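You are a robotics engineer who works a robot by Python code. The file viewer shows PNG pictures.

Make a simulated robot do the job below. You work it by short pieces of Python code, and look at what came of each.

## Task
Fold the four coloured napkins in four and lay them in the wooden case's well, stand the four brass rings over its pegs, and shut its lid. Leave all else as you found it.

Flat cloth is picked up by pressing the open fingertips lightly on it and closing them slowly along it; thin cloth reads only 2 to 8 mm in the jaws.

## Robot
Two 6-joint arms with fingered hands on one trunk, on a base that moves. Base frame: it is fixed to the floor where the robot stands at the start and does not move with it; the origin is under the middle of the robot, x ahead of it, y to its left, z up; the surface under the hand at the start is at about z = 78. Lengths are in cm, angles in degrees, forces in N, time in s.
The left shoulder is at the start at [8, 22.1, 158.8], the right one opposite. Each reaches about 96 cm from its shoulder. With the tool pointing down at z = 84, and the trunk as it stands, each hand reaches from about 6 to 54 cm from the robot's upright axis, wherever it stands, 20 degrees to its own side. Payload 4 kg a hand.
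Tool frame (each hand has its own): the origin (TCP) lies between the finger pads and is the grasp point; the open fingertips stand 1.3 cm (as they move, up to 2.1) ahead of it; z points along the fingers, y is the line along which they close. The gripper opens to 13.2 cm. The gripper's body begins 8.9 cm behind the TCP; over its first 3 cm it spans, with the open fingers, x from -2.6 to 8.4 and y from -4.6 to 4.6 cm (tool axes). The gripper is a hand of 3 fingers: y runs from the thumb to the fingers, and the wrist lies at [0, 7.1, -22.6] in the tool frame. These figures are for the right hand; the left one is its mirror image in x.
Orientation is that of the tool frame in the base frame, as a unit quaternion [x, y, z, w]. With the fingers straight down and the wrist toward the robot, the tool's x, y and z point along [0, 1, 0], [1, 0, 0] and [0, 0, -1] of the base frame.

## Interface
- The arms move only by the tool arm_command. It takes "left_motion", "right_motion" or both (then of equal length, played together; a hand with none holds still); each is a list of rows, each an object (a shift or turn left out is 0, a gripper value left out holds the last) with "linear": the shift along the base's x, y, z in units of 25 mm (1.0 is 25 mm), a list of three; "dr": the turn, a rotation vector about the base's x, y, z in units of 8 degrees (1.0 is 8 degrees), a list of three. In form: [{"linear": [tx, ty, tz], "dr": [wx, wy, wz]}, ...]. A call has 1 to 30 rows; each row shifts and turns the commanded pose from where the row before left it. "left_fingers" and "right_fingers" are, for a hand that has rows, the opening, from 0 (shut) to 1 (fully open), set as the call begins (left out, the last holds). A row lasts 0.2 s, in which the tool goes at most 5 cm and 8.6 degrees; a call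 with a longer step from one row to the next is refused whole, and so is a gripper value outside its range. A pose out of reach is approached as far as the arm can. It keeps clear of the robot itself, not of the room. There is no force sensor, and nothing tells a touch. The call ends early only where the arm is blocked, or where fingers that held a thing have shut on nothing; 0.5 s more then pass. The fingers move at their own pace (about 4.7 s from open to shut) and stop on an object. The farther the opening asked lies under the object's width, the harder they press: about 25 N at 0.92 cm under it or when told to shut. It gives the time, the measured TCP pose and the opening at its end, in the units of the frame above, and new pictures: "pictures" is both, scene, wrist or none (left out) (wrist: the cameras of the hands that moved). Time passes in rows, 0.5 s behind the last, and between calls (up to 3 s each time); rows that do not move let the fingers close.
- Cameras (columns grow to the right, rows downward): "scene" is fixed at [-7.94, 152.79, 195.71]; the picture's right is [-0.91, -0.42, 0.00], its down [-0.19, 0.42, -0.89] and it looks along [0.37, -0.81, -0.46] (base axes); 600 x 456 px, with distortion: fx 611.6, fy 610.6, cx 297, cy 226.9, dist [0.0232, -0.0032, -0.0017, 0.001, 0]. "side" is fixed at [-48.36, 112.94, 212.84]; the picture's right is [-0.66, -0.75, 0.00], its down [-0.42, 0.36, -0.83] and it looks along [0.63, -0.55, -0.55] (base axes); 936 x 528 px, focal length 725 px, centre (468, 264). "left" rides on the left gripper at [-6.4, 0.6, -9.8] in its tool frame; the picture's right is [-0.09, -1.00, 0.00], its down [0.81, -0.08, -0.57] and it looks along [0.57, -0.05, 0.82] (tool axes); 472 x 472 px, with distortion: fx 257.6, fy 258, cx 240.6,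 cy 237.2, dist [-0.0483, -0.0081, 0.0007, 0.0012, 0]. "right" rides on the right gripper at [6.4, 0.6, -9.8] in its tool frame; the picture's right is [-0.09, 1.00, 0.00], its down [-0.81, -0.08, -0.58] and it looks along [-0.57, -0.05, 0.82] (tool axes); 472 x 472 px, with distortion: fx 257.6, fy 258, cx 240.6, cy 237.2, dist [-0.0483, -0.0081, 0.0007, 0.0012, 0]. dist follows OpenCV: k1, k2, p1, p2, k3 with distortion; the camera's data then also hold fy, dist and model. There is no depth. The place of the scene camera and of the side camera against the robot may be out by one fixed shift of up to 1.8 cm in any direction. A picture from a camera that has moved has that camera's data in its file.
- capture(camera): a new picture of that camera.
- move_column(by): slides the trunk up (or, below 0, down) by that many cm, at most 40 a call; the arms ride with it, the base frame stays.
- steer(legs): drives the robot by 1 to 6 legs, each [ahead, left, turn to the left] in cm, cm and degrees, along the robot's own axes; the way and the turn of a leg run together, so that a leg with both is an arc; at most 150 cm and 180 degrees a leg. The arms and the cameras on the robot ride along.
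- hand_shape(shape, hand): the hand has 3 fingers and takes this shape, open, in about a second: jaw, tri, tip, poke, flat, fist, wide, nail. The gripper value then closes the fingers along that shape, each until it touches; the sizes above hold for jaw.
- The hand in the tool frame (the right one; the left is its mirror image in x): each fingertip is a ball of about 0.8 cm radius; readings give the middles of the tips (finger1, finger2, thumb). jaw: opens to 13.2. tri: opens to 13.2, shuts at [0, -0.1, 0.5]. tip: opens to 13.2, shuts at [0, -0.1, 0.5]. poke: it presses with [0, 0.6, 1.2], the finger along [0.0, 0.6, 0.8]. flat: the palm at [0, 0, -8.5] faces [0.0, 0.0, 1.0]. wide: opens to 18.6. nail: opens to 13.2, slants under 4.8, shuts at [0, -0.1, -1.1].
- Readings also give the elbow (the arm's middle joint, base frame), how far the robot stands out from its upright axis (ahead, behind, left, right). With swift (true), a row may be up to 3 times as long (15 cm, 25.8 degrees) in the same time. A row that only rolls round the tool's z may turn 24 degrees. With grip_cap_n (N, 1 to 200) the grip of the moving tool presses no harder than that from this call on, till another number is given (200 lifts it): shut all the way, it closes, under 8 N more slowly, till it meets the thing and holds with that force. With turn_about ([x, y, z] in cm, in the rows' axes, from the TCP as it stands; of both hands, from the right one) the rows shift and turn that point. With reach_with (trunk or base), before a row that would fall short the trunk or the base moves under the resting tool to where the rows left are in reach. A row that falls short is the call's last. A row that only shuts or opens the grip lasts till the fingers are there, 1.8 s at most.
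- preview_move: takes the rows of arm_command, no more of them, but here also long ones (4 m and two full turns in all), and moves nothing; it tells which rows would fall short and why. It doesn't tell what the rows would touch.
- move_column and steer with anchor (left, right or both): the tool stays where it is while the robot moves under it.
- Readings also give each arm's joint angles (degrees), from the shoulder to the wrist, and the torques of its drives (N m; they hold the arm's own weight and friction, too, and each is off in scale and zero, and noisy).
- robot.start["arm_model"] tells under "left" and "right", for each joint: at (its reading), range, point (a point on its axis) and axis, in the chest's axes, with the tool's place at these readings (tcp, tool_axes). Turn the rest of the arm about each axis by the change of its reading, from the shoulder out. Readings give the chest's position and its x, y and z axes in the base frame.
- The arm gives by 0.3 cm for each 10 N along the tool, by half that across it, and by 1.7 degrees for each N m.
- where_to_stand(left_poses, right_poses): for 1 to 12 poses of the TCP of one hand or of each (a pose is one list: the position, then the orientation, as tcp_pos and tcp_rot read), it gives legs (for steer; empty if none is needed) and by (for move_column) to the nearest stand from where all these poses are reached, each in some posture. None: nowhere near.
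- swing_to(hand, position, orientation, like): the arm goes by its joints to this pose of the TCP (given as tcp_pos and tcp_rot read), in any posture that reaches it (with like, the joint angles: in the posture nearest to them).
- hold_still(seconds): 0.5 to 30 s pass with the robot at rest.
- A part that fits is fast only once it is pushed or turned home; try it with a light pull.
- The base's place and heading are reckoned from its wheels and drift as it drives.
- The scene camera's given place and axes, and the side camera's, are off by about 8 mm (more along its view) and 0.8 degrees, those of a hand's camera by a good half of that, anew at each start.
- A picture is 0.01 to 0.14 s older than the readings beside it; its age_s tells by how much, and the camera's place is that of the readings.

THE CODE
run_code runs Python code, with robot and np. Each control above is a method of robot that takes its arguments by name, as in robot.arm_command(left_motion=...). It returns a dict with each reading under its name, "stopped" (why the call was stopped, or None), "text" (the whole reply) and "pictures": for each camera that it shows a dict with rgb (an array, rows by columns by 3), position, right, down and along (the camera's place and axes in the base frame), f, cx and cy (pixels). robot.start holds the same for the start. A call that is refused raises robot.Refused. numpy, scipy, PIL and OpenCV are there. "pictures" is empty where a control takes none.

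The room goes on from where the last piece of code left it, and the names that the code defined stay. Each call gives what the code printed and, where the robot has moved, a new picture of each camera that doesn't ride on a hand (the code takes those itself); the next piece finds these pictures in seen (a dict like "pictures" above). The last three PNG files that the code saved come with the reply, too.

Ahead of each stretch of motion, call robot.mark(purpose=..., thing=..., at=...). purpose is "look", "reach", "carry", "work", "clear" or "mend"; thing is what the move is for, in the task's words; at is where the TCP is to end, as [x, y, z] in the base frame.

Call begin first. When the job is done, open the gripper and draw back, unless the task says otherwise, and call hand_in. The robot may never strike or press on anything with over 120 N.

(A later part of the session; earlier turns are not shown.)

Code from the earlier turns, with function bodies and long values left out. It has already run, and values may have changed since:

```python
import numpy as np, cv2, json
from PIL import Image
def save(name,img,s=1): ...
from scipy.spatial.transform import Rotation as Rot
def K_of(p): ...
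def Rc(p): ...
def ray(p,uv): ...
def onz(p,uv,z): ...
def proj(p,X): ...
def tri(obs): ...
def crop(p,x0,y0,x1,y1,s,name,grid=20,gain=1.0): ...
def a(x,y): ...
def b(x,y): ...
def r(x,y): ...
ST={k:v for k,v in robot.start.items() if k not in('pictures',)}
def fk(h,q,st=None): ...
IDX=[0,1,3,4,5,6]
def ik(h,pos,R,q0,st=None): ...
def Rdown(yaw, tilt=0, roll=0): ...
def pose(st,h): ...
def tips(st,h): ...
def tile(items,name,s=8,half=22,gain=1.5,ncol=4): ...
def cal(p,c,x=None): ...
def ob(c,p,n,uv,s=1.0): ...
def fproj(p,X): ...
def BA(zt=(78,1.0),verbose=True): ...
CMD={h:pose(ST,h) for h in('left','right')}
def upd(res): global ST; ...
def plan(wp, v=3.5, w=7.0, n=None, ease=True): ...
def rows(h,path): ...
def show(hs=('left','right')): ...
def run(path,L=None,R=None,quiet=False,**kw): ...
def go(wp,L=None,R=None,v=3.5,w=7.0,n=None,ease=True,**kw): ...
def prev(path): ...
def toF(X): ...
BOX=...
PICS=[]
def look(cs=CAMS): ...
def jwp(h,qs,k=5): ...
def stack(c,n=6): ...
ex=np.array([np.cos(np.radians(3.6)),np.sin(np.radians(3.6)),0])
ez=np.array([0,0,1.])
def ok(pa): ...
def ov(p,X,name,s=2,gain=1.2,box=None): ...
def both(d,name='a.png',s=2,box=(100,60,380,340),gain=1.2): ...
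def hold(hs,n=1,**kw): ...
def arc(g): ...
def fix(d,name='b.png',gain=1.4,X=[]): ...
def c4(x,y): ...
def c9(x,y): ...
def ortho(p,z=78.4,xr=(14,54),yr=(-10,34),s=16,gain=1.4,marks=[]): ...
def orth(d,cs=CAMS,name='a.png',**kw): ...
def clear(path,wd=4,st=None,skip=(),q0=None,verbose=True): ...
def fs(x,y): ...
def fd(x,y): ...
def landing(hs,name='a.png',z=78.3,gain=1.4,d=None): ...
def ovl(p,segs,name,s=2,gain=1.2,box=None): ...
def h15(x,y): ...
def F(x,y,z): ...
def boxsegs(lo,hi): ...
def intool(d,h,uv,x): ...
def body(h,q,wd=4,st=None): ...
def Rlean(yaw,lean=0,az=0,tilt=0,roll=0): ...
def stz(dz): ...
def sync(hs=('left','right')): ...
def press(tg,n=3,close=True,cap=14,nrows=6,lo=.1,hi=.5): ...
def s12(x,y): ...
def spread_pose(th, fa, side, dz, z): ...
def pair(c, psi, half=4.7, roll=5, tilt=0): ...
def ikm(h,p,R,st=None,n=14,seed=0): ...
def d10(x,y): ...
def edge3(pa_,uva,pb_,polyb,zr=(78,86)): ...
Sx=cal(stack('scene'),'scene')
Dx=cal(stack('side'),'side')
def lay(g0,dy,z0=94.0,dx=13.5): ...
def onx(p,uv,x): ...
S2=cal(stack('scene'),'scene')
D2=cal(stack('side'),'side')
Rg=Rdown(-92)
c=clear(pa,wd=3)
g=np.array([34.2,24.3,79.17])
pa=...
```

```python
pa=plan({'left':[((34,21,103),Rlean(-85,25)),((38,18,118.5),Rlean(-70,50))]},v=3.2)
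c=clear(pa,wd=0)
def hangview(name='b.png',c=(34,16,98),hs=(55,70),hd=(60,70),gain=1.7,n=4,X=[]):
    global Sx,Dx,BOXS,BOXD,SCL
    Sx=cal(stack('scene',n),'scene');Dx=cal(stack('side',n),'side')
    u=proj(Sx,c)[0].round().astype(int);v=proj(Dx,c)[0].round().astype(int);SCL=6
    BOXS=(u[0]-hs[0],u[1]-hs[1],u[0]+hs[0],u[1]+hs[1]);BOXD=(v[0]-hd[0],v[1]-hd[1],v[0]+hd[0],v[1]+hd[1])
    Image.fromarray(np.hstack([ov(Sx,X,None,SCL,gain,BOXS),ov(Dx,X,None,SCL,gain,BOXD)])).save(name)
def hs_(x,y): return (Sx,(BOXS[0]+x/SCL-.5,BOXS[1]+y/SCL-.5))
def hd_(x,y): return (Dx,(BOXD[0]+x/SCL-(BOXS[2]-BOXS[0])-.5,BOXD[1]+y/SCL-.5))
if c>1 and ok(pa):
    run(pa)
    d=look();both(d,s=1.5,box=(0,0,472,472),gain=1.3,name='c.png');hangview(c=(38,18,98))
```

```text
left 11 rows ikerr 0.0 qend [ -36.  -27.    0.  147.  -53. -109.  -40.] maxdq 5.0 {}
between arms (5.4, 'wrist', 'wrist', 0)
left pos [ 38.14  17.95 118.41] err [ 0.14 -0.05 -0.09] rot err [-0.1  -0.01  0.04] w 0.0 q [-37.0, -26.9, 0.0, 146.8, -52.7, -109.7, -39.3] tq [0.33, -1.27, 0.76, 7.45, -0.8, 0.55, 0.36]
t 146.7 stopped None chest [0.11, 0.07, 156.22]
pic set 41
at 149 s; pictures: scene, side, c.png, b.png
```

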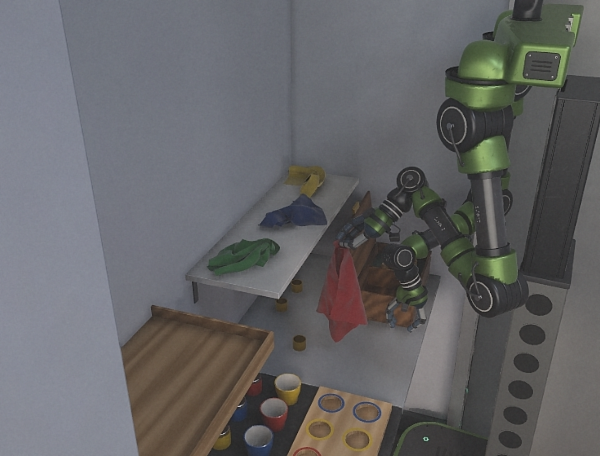

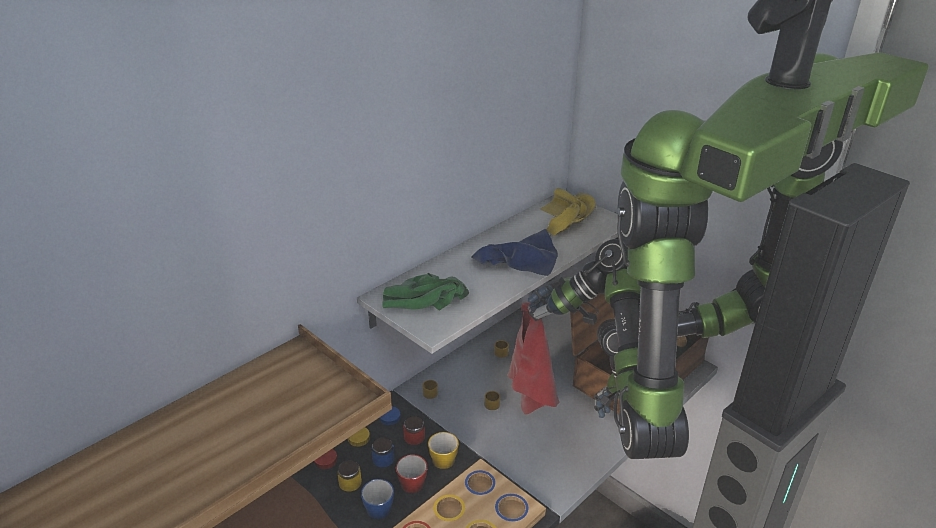

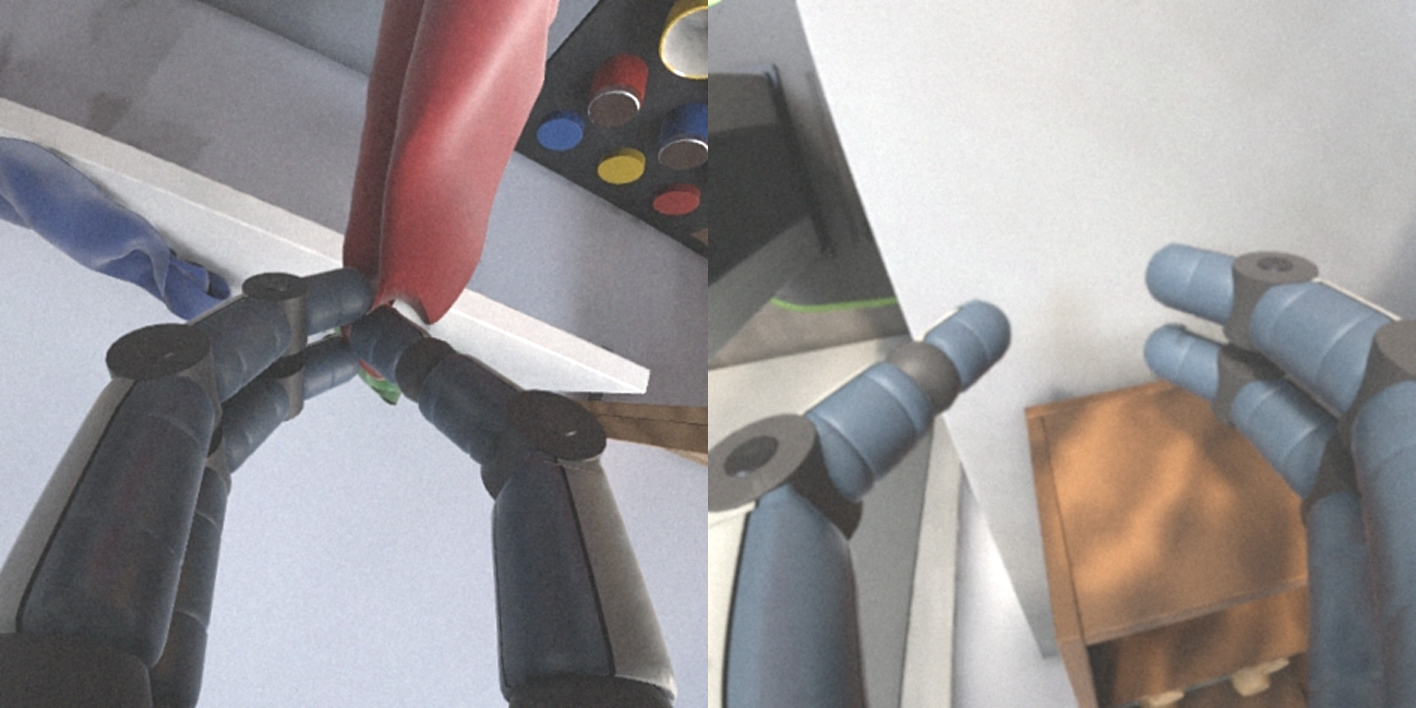

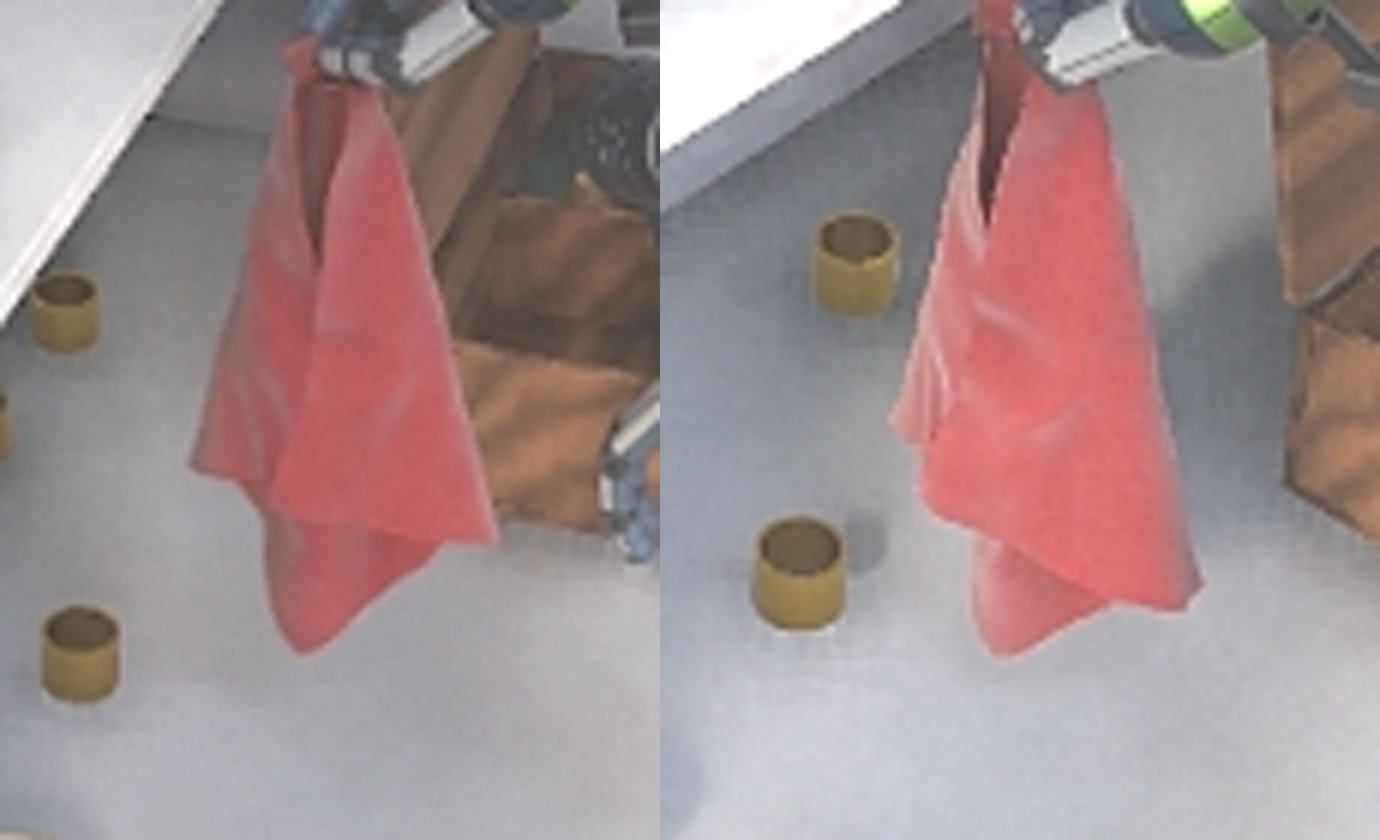

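```python
for n,u,v in[('c1',(270,503),(919,492)),('near lobe',(497,541),(1195,600)),('far lobe',(190,463),(891,425)),('tip',(305,655),(1005,657)),('edge mid',(320,255),(985,225)),('edge top',(348,100),(1028,75))]:
    print(n,*tri([hs_(*u),hd_(*v)]))
Sx=cal(stack('scene',10),'scene');Dx=cal(stack('side',10),'side')
def enh(p,box,s):
    x0,y0,x1,y1=box;im=p['rgb'][y0:y1,x0:x1].astype(np.float32)
    im=cv2.resize(im,None,fx=s,fy=s,interpolation=cv2.INTER_CUBIC)
    bl=cv2.GaussianBlur(im,(0,0),s*2.5);im=np.clip((bl+(im-bl)*2.6)*1.5,0,255).astype(np.uint8);return im
Image.fromarray(np.hstack([enh(Sx,(312,280,372,345),11),enh(Dx,(502,352,562,417),11)])).save('a.png')
```

```text
c1 [39.44 22.22 95.9 ] [0.02, 0.02]
near lobe [30.6  15.51 92.15] [0.23, 0.23]
far lobe [44.76 18.63 93.96] [0.25, 0.25]
tip [39.59 16.38 82.95] [0.09, 0.09]
edge mid [ 38.03  20.88 109.21] [0.23, 0.23]
edge top [ 37.13  20.17 116.75] [0.03, 0.03]
at 149 s; pictures: a.png
```

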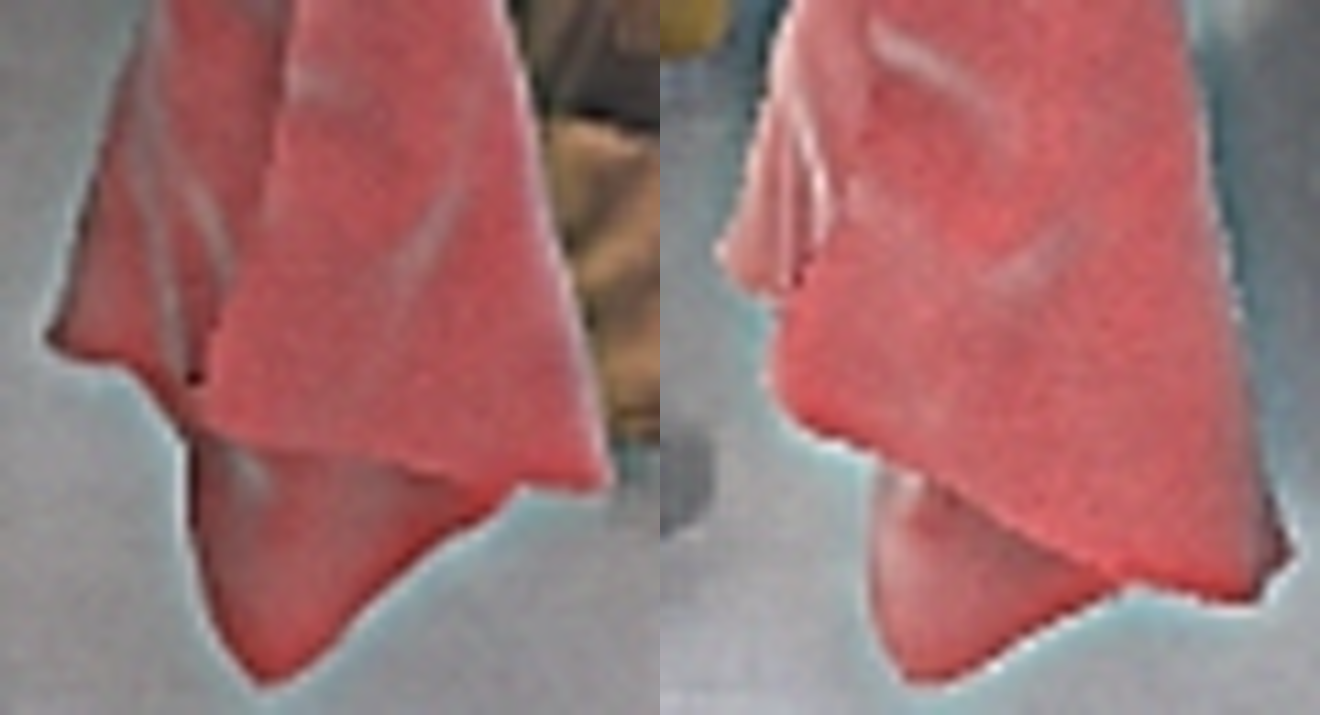

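```python
def Rz(a): return Rot.from_euler('z',a,degrees=True).as_matrix()
RA0=CMD['left'][1].copy()
for pos in[(38,18,118.5),(36,8,117),(32,8,116),(34,16,116)]:
  for lean in(50,30):
    q=np.array(ST['left_joint angles']);out=[]
    for th in(0,-30,-60,-80,-100,-120,-140):
        q,e=ik('left',np.array(pos,float),Rz(th)@Rlean(-70,lean),q);out.append((th,q[IDX].round(0).astype(int).tolist(),round(float(e),1)))
    print(pos,lean,out[2:])
```

```text
(38, 18, 118.5) 50 [(-60, [21, -27, 147, 21, -75, -131], 0.0), (-80, [26, -17, 140, 37, -89, -148], 0.0), (-100, [26, -7, 132, 47, -101, -159], 0.0), (-120, [22, 1, 123, 53, -111, -169], 0.0), (-140, [14, 6, 117, 57, -115, -172], 4.0)]
(38, 18, 118.5) 30 [(-60, [2, -17, 147, -6, -92, -125], 1.6), (-80, [10, -14, 147, 11, -94, -145], 0.0), (-100, [14, -8, 141, 25, -101, -162], 0.0), (-120, [13, -1, 136, 35, -109, -172], 1.2), (-140, [7, 4, 132, 42, -115, -172], 6.6)]
(36, 8, 117) 50 [(-60, [-14, -34, 147, -6, -65, -99], 0.4), (-80, [1, -26, 144, 21, -73, -132], 0.0), (-100, [6, -16, 137, 37, -87, -150], 0.0), (-120, [6, -7, 129, 46, -99, -161], 0.0), (-140, [2, 1, 120, 53, -109, -171], 0.0)]
(36, 8, 117) 30 [(-60, [-28, -19, 147, -24, -95, -101], 0.5), (-80, [-17, -18, 147, -6, -89, -125], 0.0), (-100, [-9, -14, 143, 12, -92, -146], 0.0), (-120, [-6, -8, 138, 25, -98, -163], 0.0), (-140, [-8, -1, 133, 34, -107, -172], 2.1)]
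(32, 8, 116) 50 [(-60, [-18, -43, 147, -10, -56, -92], 1.4), (-80, [1, -35, 146, 22, -68, -134], 0.0), (-100, [7, -24, 141, 38, -84, -153], 0.0), (-120, [6, -14, 133, 46, -97, -164], 0.0), (-140, [2, -5, 125, 52, -108, -172], 0.1)]
(32, 8, 116) 30 [(-60, [-35, -26, 147, -28, -92, -94], 2.1), (-80, [-20, -25, 147, -7, -84, -122], 1.8), (-100, [-11, -22, 147, 11, -87, -146], 0.2), (-120, [-7, -16, 143, 25, -95, -164], 0.0), (-140, [-9, -8, 138, 33, -105, -172], 2.2)]
(34, 16, 116) 50 [(-60, [19, -38, 147, 22, -65, -134], 0.4), (-80, [26, -27, 142, 37, -83, -153], 0.0), (-100, [25, -17, 135, 46, -97, -163], 0.0), (-120, [21, -8, 128, 52, -108, -172], 0.0), (-140, [12, 0, 122, 55, -115, -172], 3.8)]
(34, 16, 116) 30 [(-60, [-4, -27, 147, -10, -83, -118], 2.6), (-80, [7, -24, 147, 10, -86, -144], 1.1), (-100, [11, -18, 145, 24, -94, -163], 0.0), (-120, [9, -10, 140, 32, -104, -172], 1.8), (-140, [3, -2, 136, 39, -115, -172], 6.6)]
at 149 s; pictures: none, as the robot has not moved
```

```python
robot.mark(purpose='reach',thing='red napkin, second corner',at=[34,11,96.5])
A1=np.array([30.5,15,118.8])
wl=[(CMD['left'][0]*(1-t)+A1*t+ex*1.5*np.sin(np.pi*t),Rz(-118*t)@Rlean(-70,50)) for t in(.25,.5,.75,1)]
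pl=plan({'left':wl},w=6);N=len(pl['left'])
RB=Rlean(-8,72,82)
c1p=A1+Rz(-118)@(np.array([39.44,22.22,95.9])-np.array([38.14,17.95,118.4]));print(c1p)
pr=plan({'right':[((26,2,91),Rlean(0,22,60)),(c1p-RB[:,2]*10,RB)]},n=N)
pa={**pl,**pr}
c=clear(pa,wd={'left':0,'right':3.5});print(c)
if c>1 and ok(pa):
    run(pa,R=3.0)
    d=look();both(d,s=1.5,box=(0,0,472,472),gain=1.3,name='c.png');hangview(c=(31,15,98))
```

```text
[33.66 11.85 96.3 ]
left 24 rows ikerr 3.0 qend [  23.  -12.    0.  137.   53. -110. -167.] maxdq 14.0 {}
right 24 rows ikerr 0.0 qend [  -5.  -11.    0.   86.   68. -113.  -11.] maxdq 4.0 {'lid_hi': (3.9, 'wrist', 23)}
between arms (10.8, 'cam', 'wrist', 0)
-3.002810990796929
at 149 s; pictures: none, as the robot has not moved
```

```python
wl=[(p,Rz(-118*t)@Rlean(-70,50)) for p,t in zip([(42,14,118),(39.5,12,118),(34.5,13.5,118.3),A1],(.25,.5,.75,1))]
pl=plan({'left':wl},w=6);N=len(pl['left'])
pr=plan({'right':[((26,2,91),Rlean(0,22,60)),(c1p-RB[:,2]*10,RB)]},n=N)
pa={**pl,**pr}
c=clear(pa,wd={'left':0,'right':3.5});print(c)
if c>1 and ok(pa):
    run(pa,R=3.0)
    d=look();both(d,s=1.5,box=(0,0,472,472),gain=1.3,name='c.png');hangview(c=(31,15,98))
```

```text
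left 24 rows ikerr 0.0 qend [  23.  -12.    0.  137.   53. -110. -167.] maxdq 9.0 {}
right 24 rows ikerr 0.0 qend [  -5.  -11.    0.   86.   68. -113.  -11.] maxdq 4.0 {'lid_hi': (3.9, 'wrist', 23)}
between arms (10.7, 'cam', 'wrist', 0)
3.9156327501229766
left pos [ 30.57  14.95 118.82] err [ 0.07 -0.05  0.02] rot err [ 0.15  0.15 -0.23] w 0.0 q [22.2, -12.2, 0.0, 137.2, 52.8, -110.3, -167.2] tq [0.27, 4.35, 0.46, 6.72, 0.52, 0.24, 0.32]
right pos [32.37  2.37 99.35] err [ 0.03 -0.06 -0.04] rot err [-0.14 -0.38 -0.3 ] w 2.92 q [-4.5, -11.8, 0.0, 87.1, 67.6, -112.8, -11.3] tq [1.22, 3.06, -0.49, 7.83, 1.03, -0.24, -0.1]
t 154.0 stopped None chest [0.17, 0.02, 156.22]
pic set 42
at 155 s; pictures: scene, side, c.png, b.png
```

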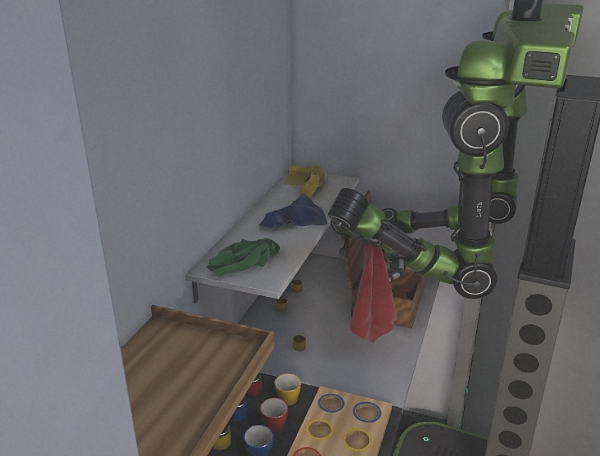

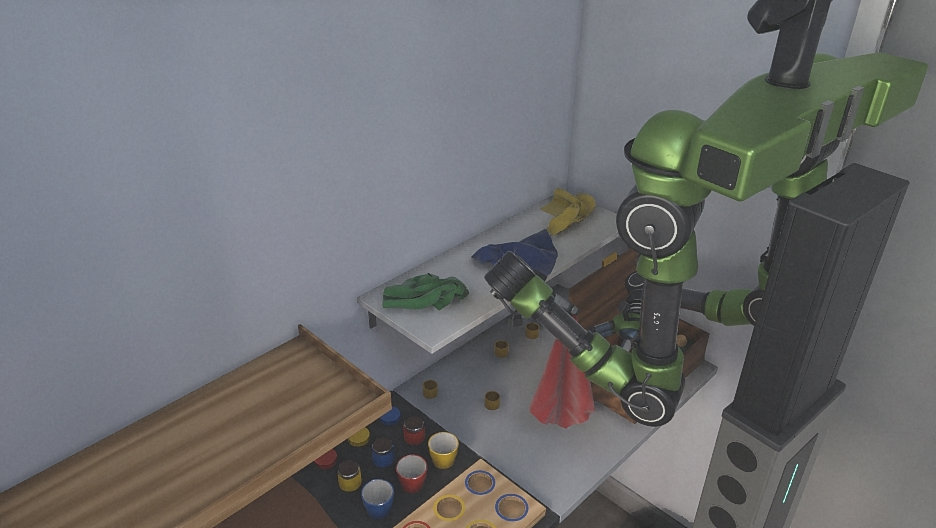

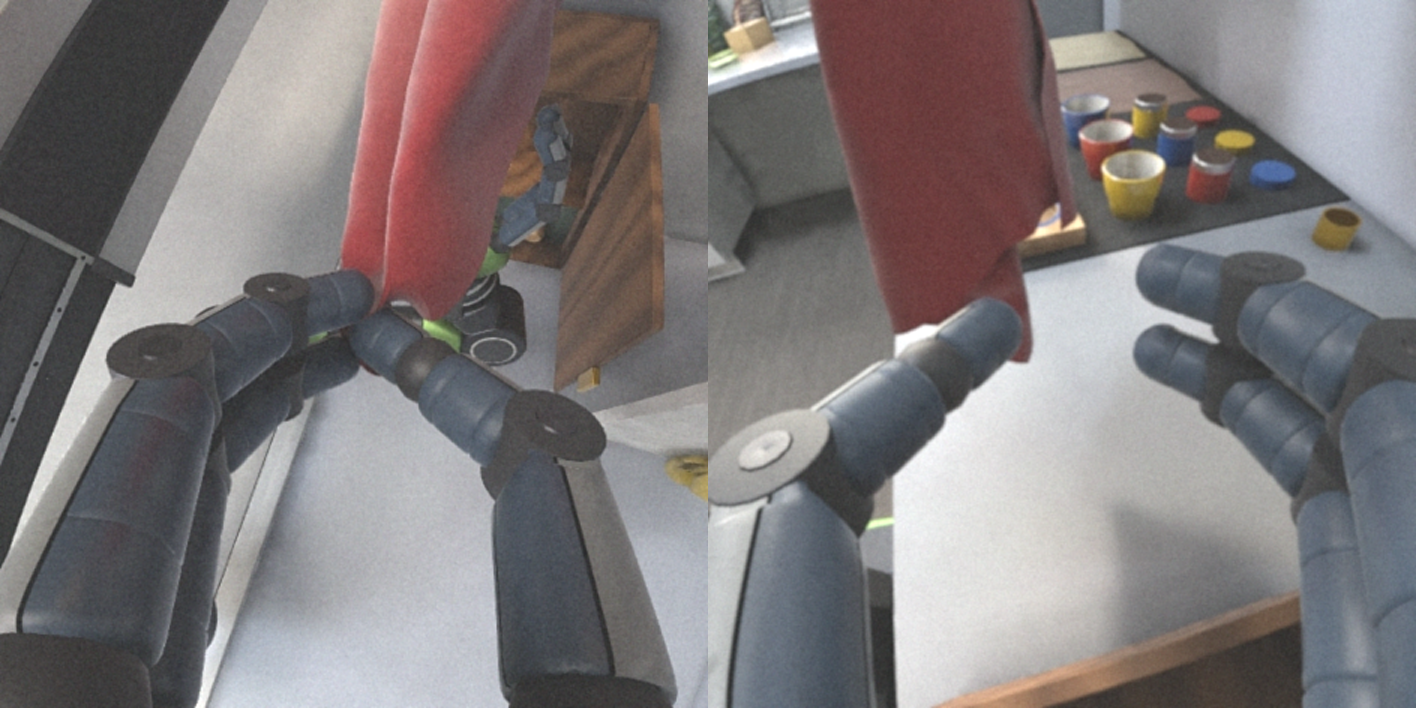

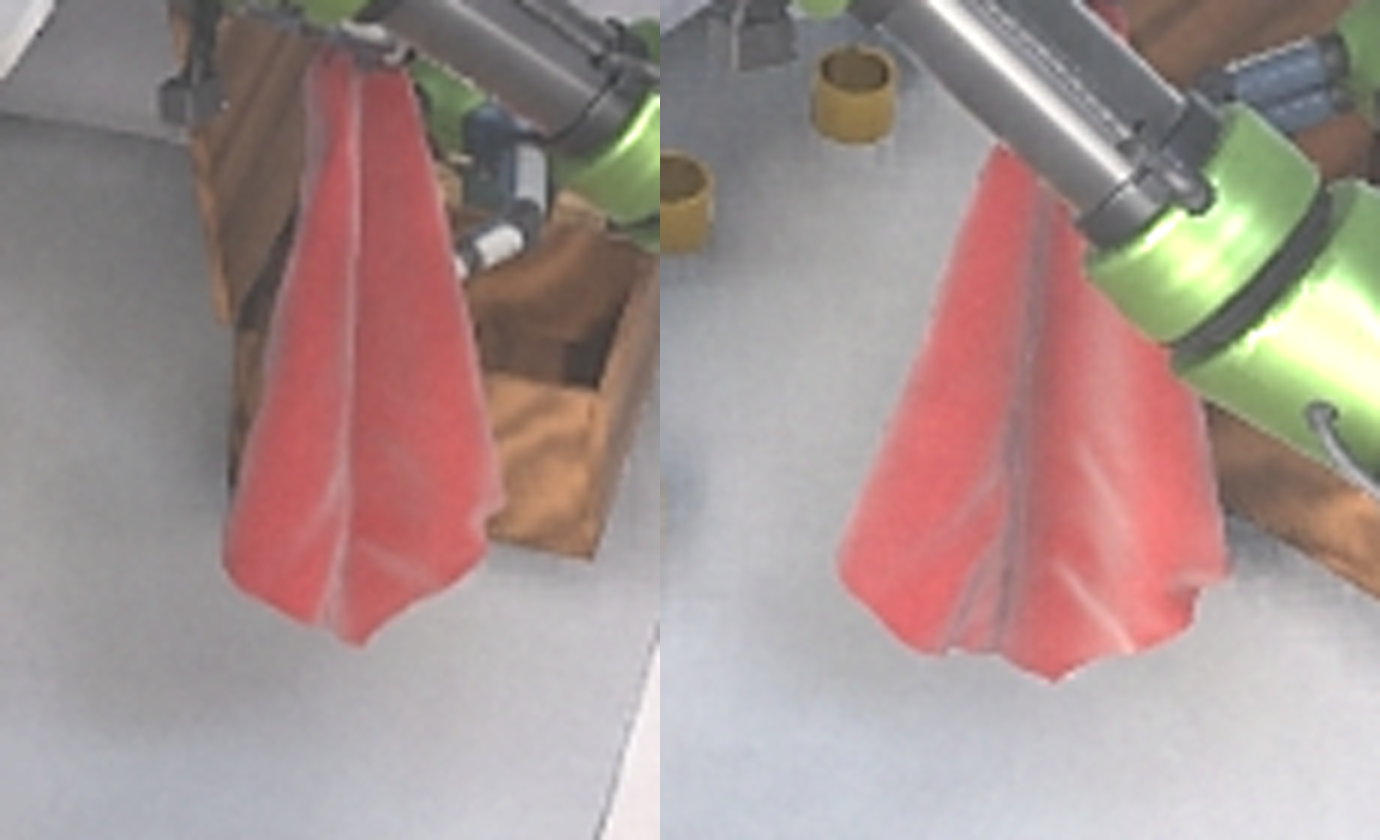

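```python
import inspect
show()
```

```text
left pos [ 30.57  14.95 118.82] err [ 0.07 -0.05  0.02] rot err [ 0.15  0.15 -0.23] w 0.0 q [22.2, -12.2, 0.0, 137.2, 52.8, -110.3, -167.2] tq [0.27, 4.35, 0.46, 6.72, 0.52, 0.24, 0.32]
right pos [32.37  2.37 99.35] err [ 0.03 -0.06 -0.04] rot err [-0.14 -0.38 -0.3 ] w 2.92 q [-4.5, -11.8, 0.0, 87.1, 67.6, -112.8, -11.3] tq [1.22, 3.06, -0.49, 7.83, 1.03, -0.24, -0.1]
t 154.0 stopped None chest [0.17, 0.02, 156.22]
at 155 s; pictures: none, as the robot has not moved
```

```python
print(BOX)
d=look()
hangview('b.png',c=(32,12,104),hs=(55,70),hd=(60,70))
Image.fromarray(np.hstack([ov(d['left'],[],None,1.5,1.4),ov(d['right'],[],None,1.5,1.4)])).save('a.png')
Image.fromarray(np.hstack([ov(d['side'],[],None,1.3,1.3)])).save('c.png')
```

```text
{'shelf': ([49.3, -60, 110], [80, 36.6, 112.2]), 'tray': ([44, 52, 107], [80, 150, 114]), 'cups': ([18, 31, 78], [75, 90, 86]), 'wall': ([79, -100, 0], [90, 200, 300]), 'lid_lo': ([42, -41.5, 88], [45.3, -7.2, 98]), 'lid_hi': ([44, -41.5, 98], [47.6, -7.2, 108.5]), 'wallL': ([22.1, -8.2, 78], [42, -7.0, 88.6]), 'wallN': ([22.1, -41.2, 78], [23.4, -7, 88.6]), 'wallF': ([41, -41.2, 78], [42.1, -7, 88.6]), 'wallR': ([22.1, -41.2, 78], [42.1, -39.9, 88.6]), 'div': ([22.1, -27, 78], [42, -26, 86.4])}
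pic set 43
at 155 s; pictures: b.png, a.png, c.png
```

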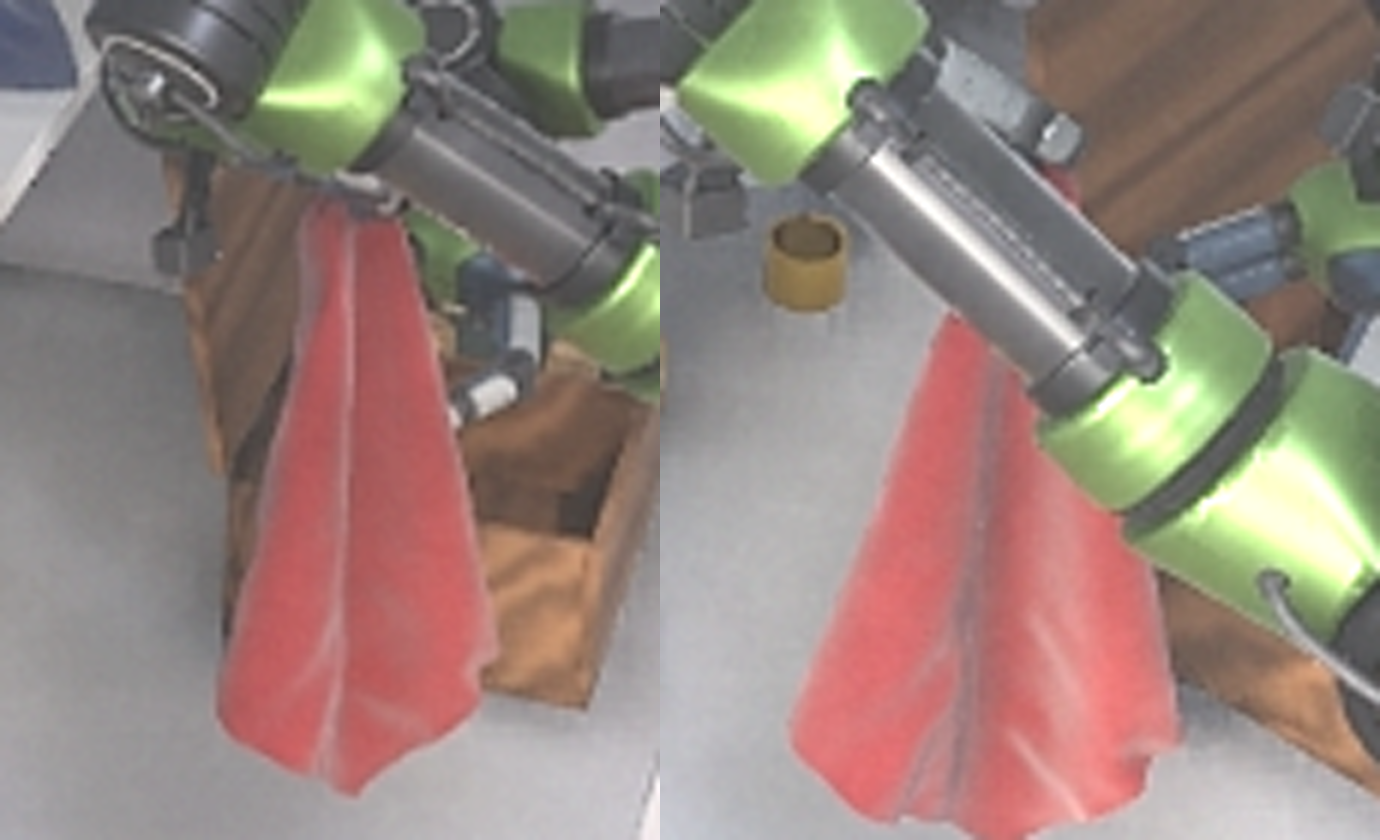

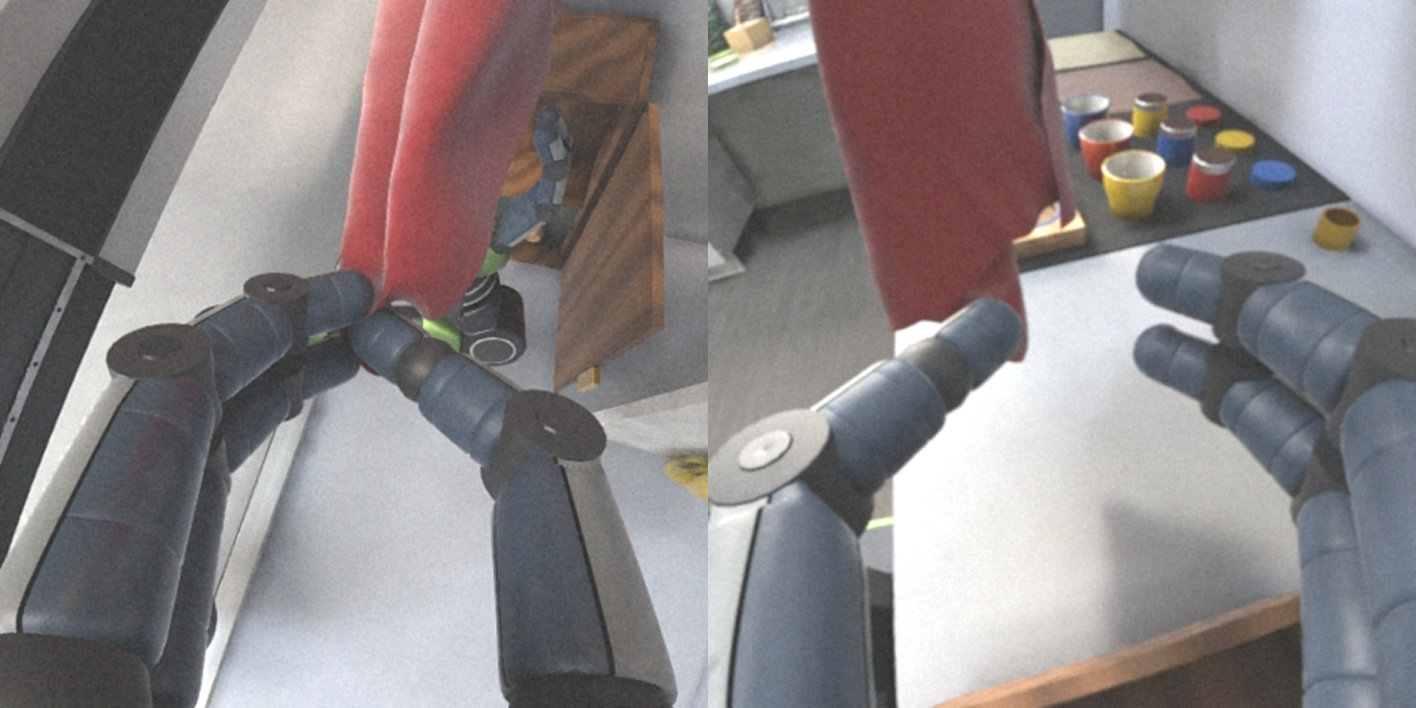

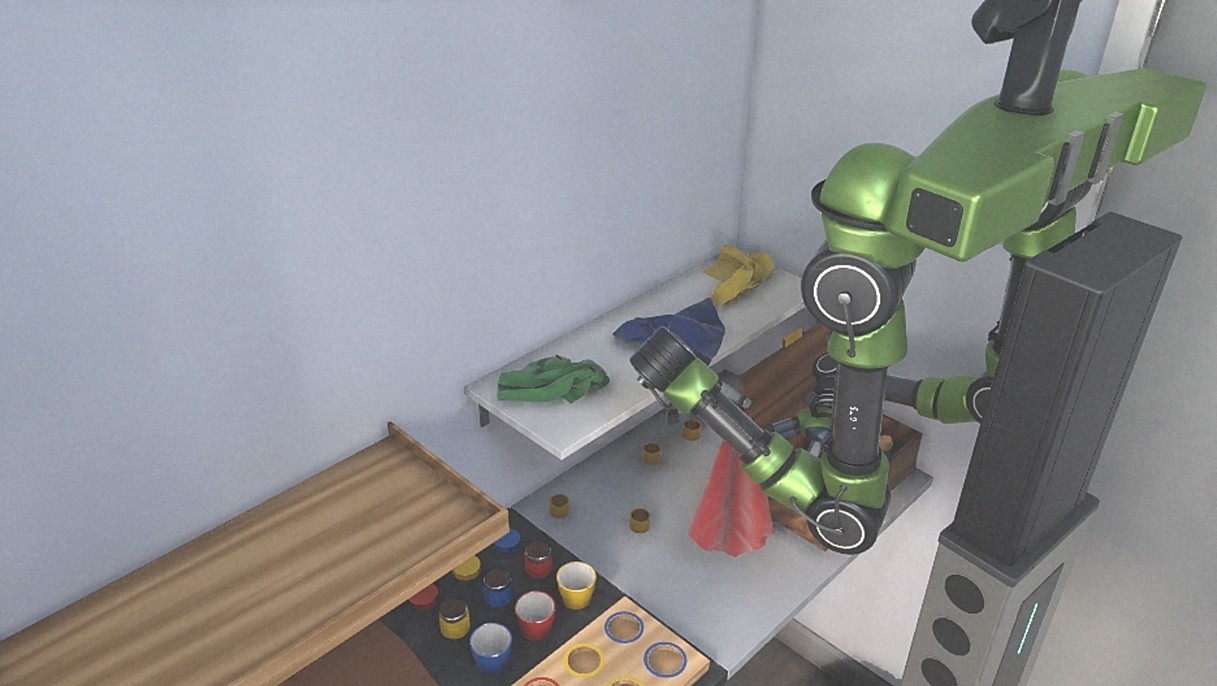

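```python
pR=cal(stack('right',8),'right'); PICS[-1]['right']=stack('right',4)
im=enh(pR,(150,0,290,250),4.0)
im2=ov(pR,[c1p],None,4.0,1.8,(150,0,290,250))
Image.fromarray(np.hstack([im,im2])).save('a.png')
pL=cal(stack('left',6),'left')
Image.fromarray(enh(pL,(200,0,400,280),3.5)).save('b.png')
print(pR['position'],pR['along'],c1p)
```

```text
[ 31.63  -4.   106.97] [ 0.04  0.59 -0.8 ] [33.66 11.85 96.3 ]
at 155 s; pictures: a.png, b.png
```

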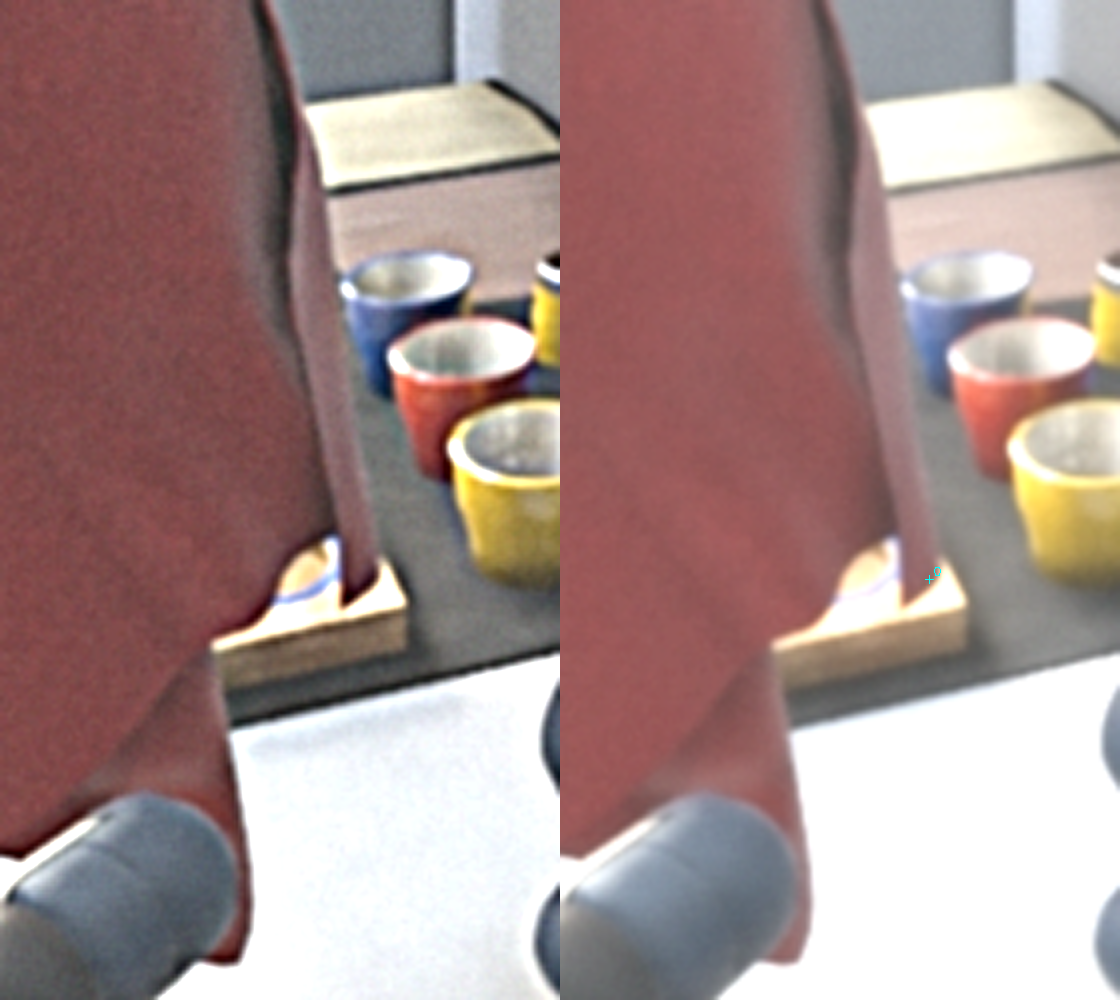

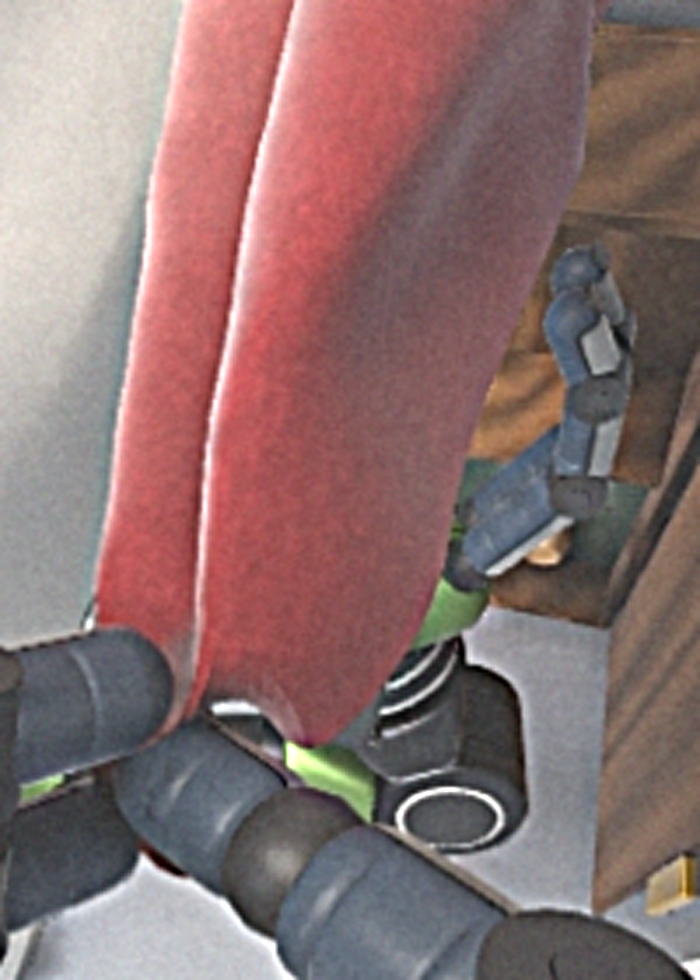

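```python
pR0=pR
o,v=ray(pR0,(236.3,151.3))
for t in (17,18,19,20,21,22): 
    X=o+v*t; print(t,X.round(1),np.linalg.norm(X-CMD['left'][0]).round(1))
robot.mark(purpose='reach',thing='red napkin',at=[34.4,12.5,98])
tg=np.array([34.3,6.0,99.0])
pa=plan({'right':[(tg,RB)]},v=2.5)
if clear(pa,3)>1 and ok(pa):
    run(pa)
    pR1=cal(stack('right',8),'right')
    Image.fromarray(np.hstack([enh(pR1,(100,0,300,300),3.3),ov(pR1,[o+v*t for t in (17,18,19,20,21,22)],None,3.3,1.8,(100,0,300,300))])).save('a.png')
```

```text
17 [33.   9.9 97.2] 22.3
18 [33.1 10.7 96.6] 22.7
19 [33.2 11.5 96.1] 23.2
20 [33.3 12.3 95.5] 23.6
21 [33.3 13.1 94.9] 24.1
22 [33.4 13.9 94.3] 24.6
right 3 rows ikerr 0.0 qend [ -11.   -7.    0.   82.   70. -107.   -9.] maxdq 3.0 {'lid_hi': (1.7, 'wrist', 2)}
between arms (16.0, 'th', 'cam', 2)
right pos [34.28  5.96 98.9 ] err [-0.02 -0.04 -0.1 ] rot err [-0.37 -0.25 -0.32] w 2.92 q [-10.9, -8.1, 0.0, 83.1, 69.8, -106.8, -9.1] tq [0.87, 3.73, -0.65, 7.88, 1.2, -0.18, -0.18]
t 156.2 stopped None chest [0.19, 0.05, 156.22]
at 156 s; pictures: scene, side, a.png
```

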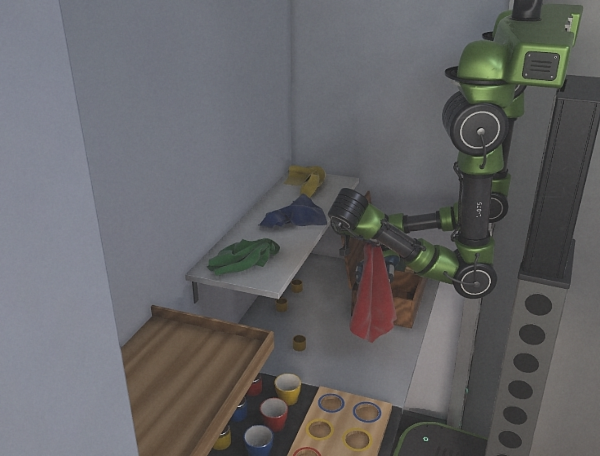

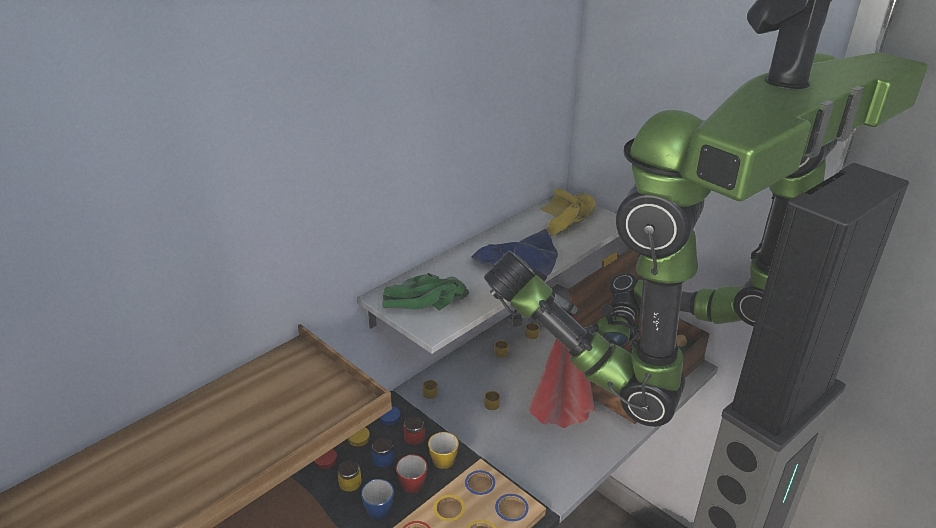

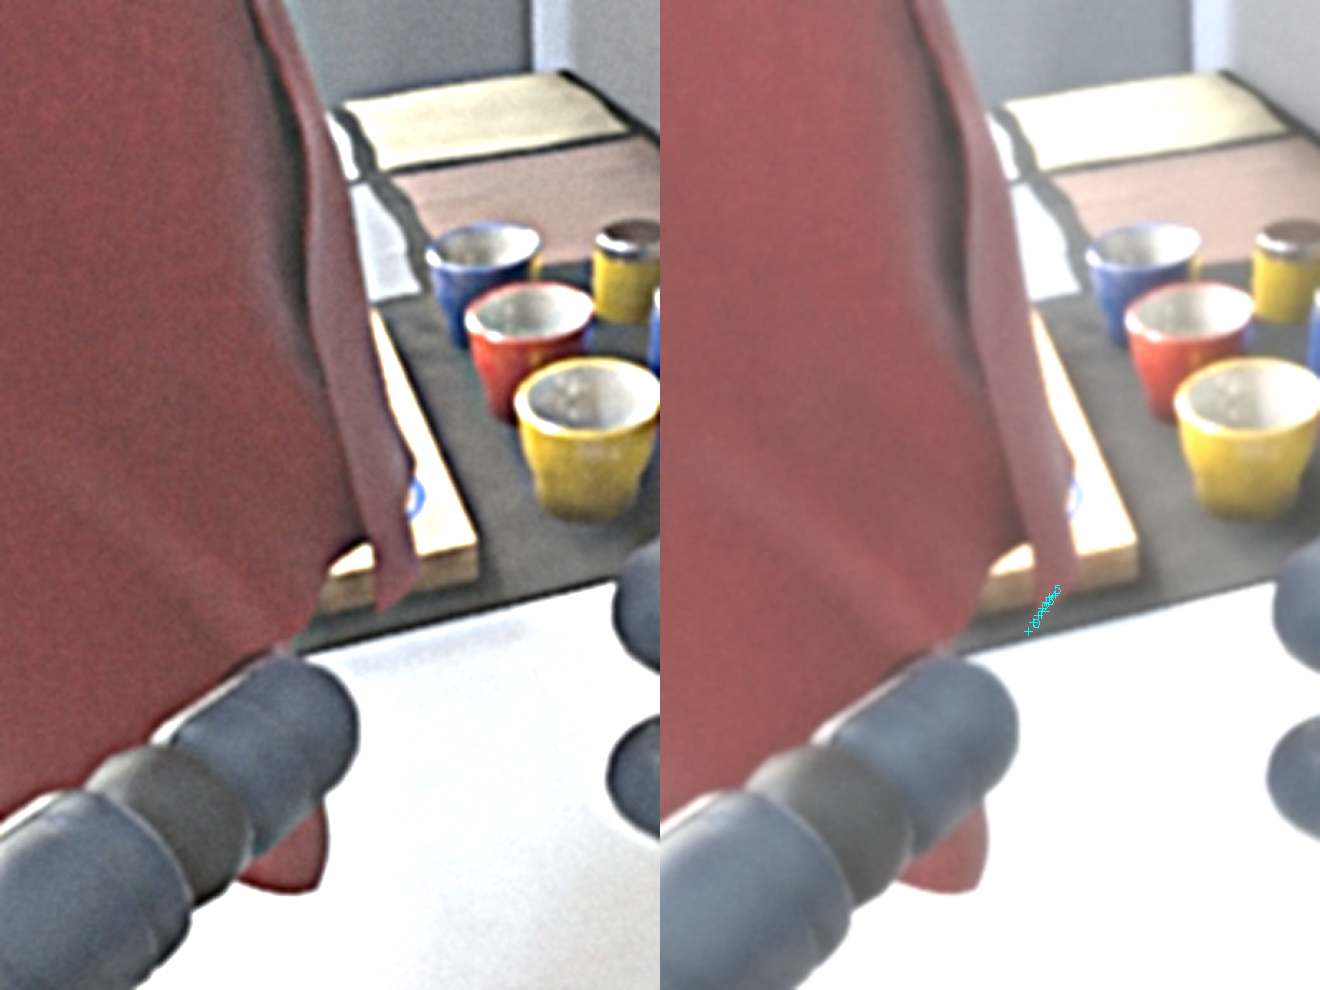

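```python
print('c1',tri([(pR0,(235.8,151.3)),(pR1,(215.1,185.3))]))
print('c1 bottom edge',tri([(pR0,(244.2,142.3)),(pR1,(226.2,174.5))]))
print('c3 infl',tri([(pR0,(221.5,139)),(pR1,(200.5,170))]))
print('c3 lowbend',tri([(pR0,(214,155)),(pR1,(189,192))]))
print('c2',tri([(pR0,(209.5,240.5)),(pR1,(196,269.3))]))
print(tips(ST,'right'))
```

```text
c1 (array([33.21, 11.94, 95.73]), [0.03, 0.03])
c1 bottom edge (array([34.  , 12.66, 95.85]), [0.06, 0.06])
c3 infl (array([32.41, 13.57, 95.85]), [0.06, 0.06])
c3 lowbend (array([31.62, 11.27, 96.2 ]), [0.05, 0.05])
c2 (array([29.29, 13.98, 83.01]), [0.08, 0.08])
[[36.62  6.47 99.89]
 [36.58  5.69 97.65]
 [31.98  6.72 98.82]]
at 156 s; pictures: none, as the robot has not moved
```

```python
pa=plan({'right':[((34.35,10.6,97.9),RB),((35.2,13.0,97.7),RB)]},v=1.6)
if clear(pa,3)>0.8 and ok(pa):
    run(pa)
    pR2=cal(stack('right',6),'right')
    Image.fromarray(np.hstack([enh(pR2,(100,60,380,340),2.6),ov(pR2,[],None,2.6,1.8,(100,60,380,340))])).save('a.png')
    hangview('b.png',c=(32,12,104))
```

```text
right 6 rows ikerr 0.0 qend [-22.  -2.   0.  75.  74. -96.  -8.] maxdq 3.0 {'lid_hi': (0.3, 'wrist', 5), 'lid_lo': (2.3, 'wrist', 5)}
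between arms (12.0, 'th', 'cam', 5)
at 156 s; pictures: none, as the robot has not moved
```

```python
RB2=Rz(-4)@RB
pa=plan({'right':[((34.3,10.4,97.9),Rz(-2)@RB),((35.2,12.9,97.7),RB2)]},v=1.6)
if clear(pa,3)>0.9 and ok(pa):
    run(pa)
    pR2=cal(stack('right',6),'right')
    Image.fromarray(np.hstack([enh(pR2,(100,60,380,340),2.6),ov(pR2,[],None,2.6,1.8,(100,60,380,340))])).save('a.png')
    hangview('b.png',c=(32,12,104))
```

```text
right 6 rows ikerr 0.0 qend [-23.  -5.   0.  77.  75. -92.  -7.] maxdq 3.0 {'lid_hi': (1.8, 'wrist', 0), 'lid_lo': (3.2, 'wrist', 5)}
between arms (11.9, 'th', 'cam', 5)
right pos [35.21 12.87 97.59] err [ 0.01 -0.03 -0.11] rot err [-0.42 -0.05 -0.31] w 2.92 q [-23.0, -5.2, 0.0, 77.9, 74.7, -91.5, -6.3] tq [0.96, 4.54, -0.35, 8.27, 1.13, -0.23, -0.16]
t 157.9 stopped None chest [0.19, 0.05, 156.22]
at 158 s; pictures: scene, side, a.png, b.png
```

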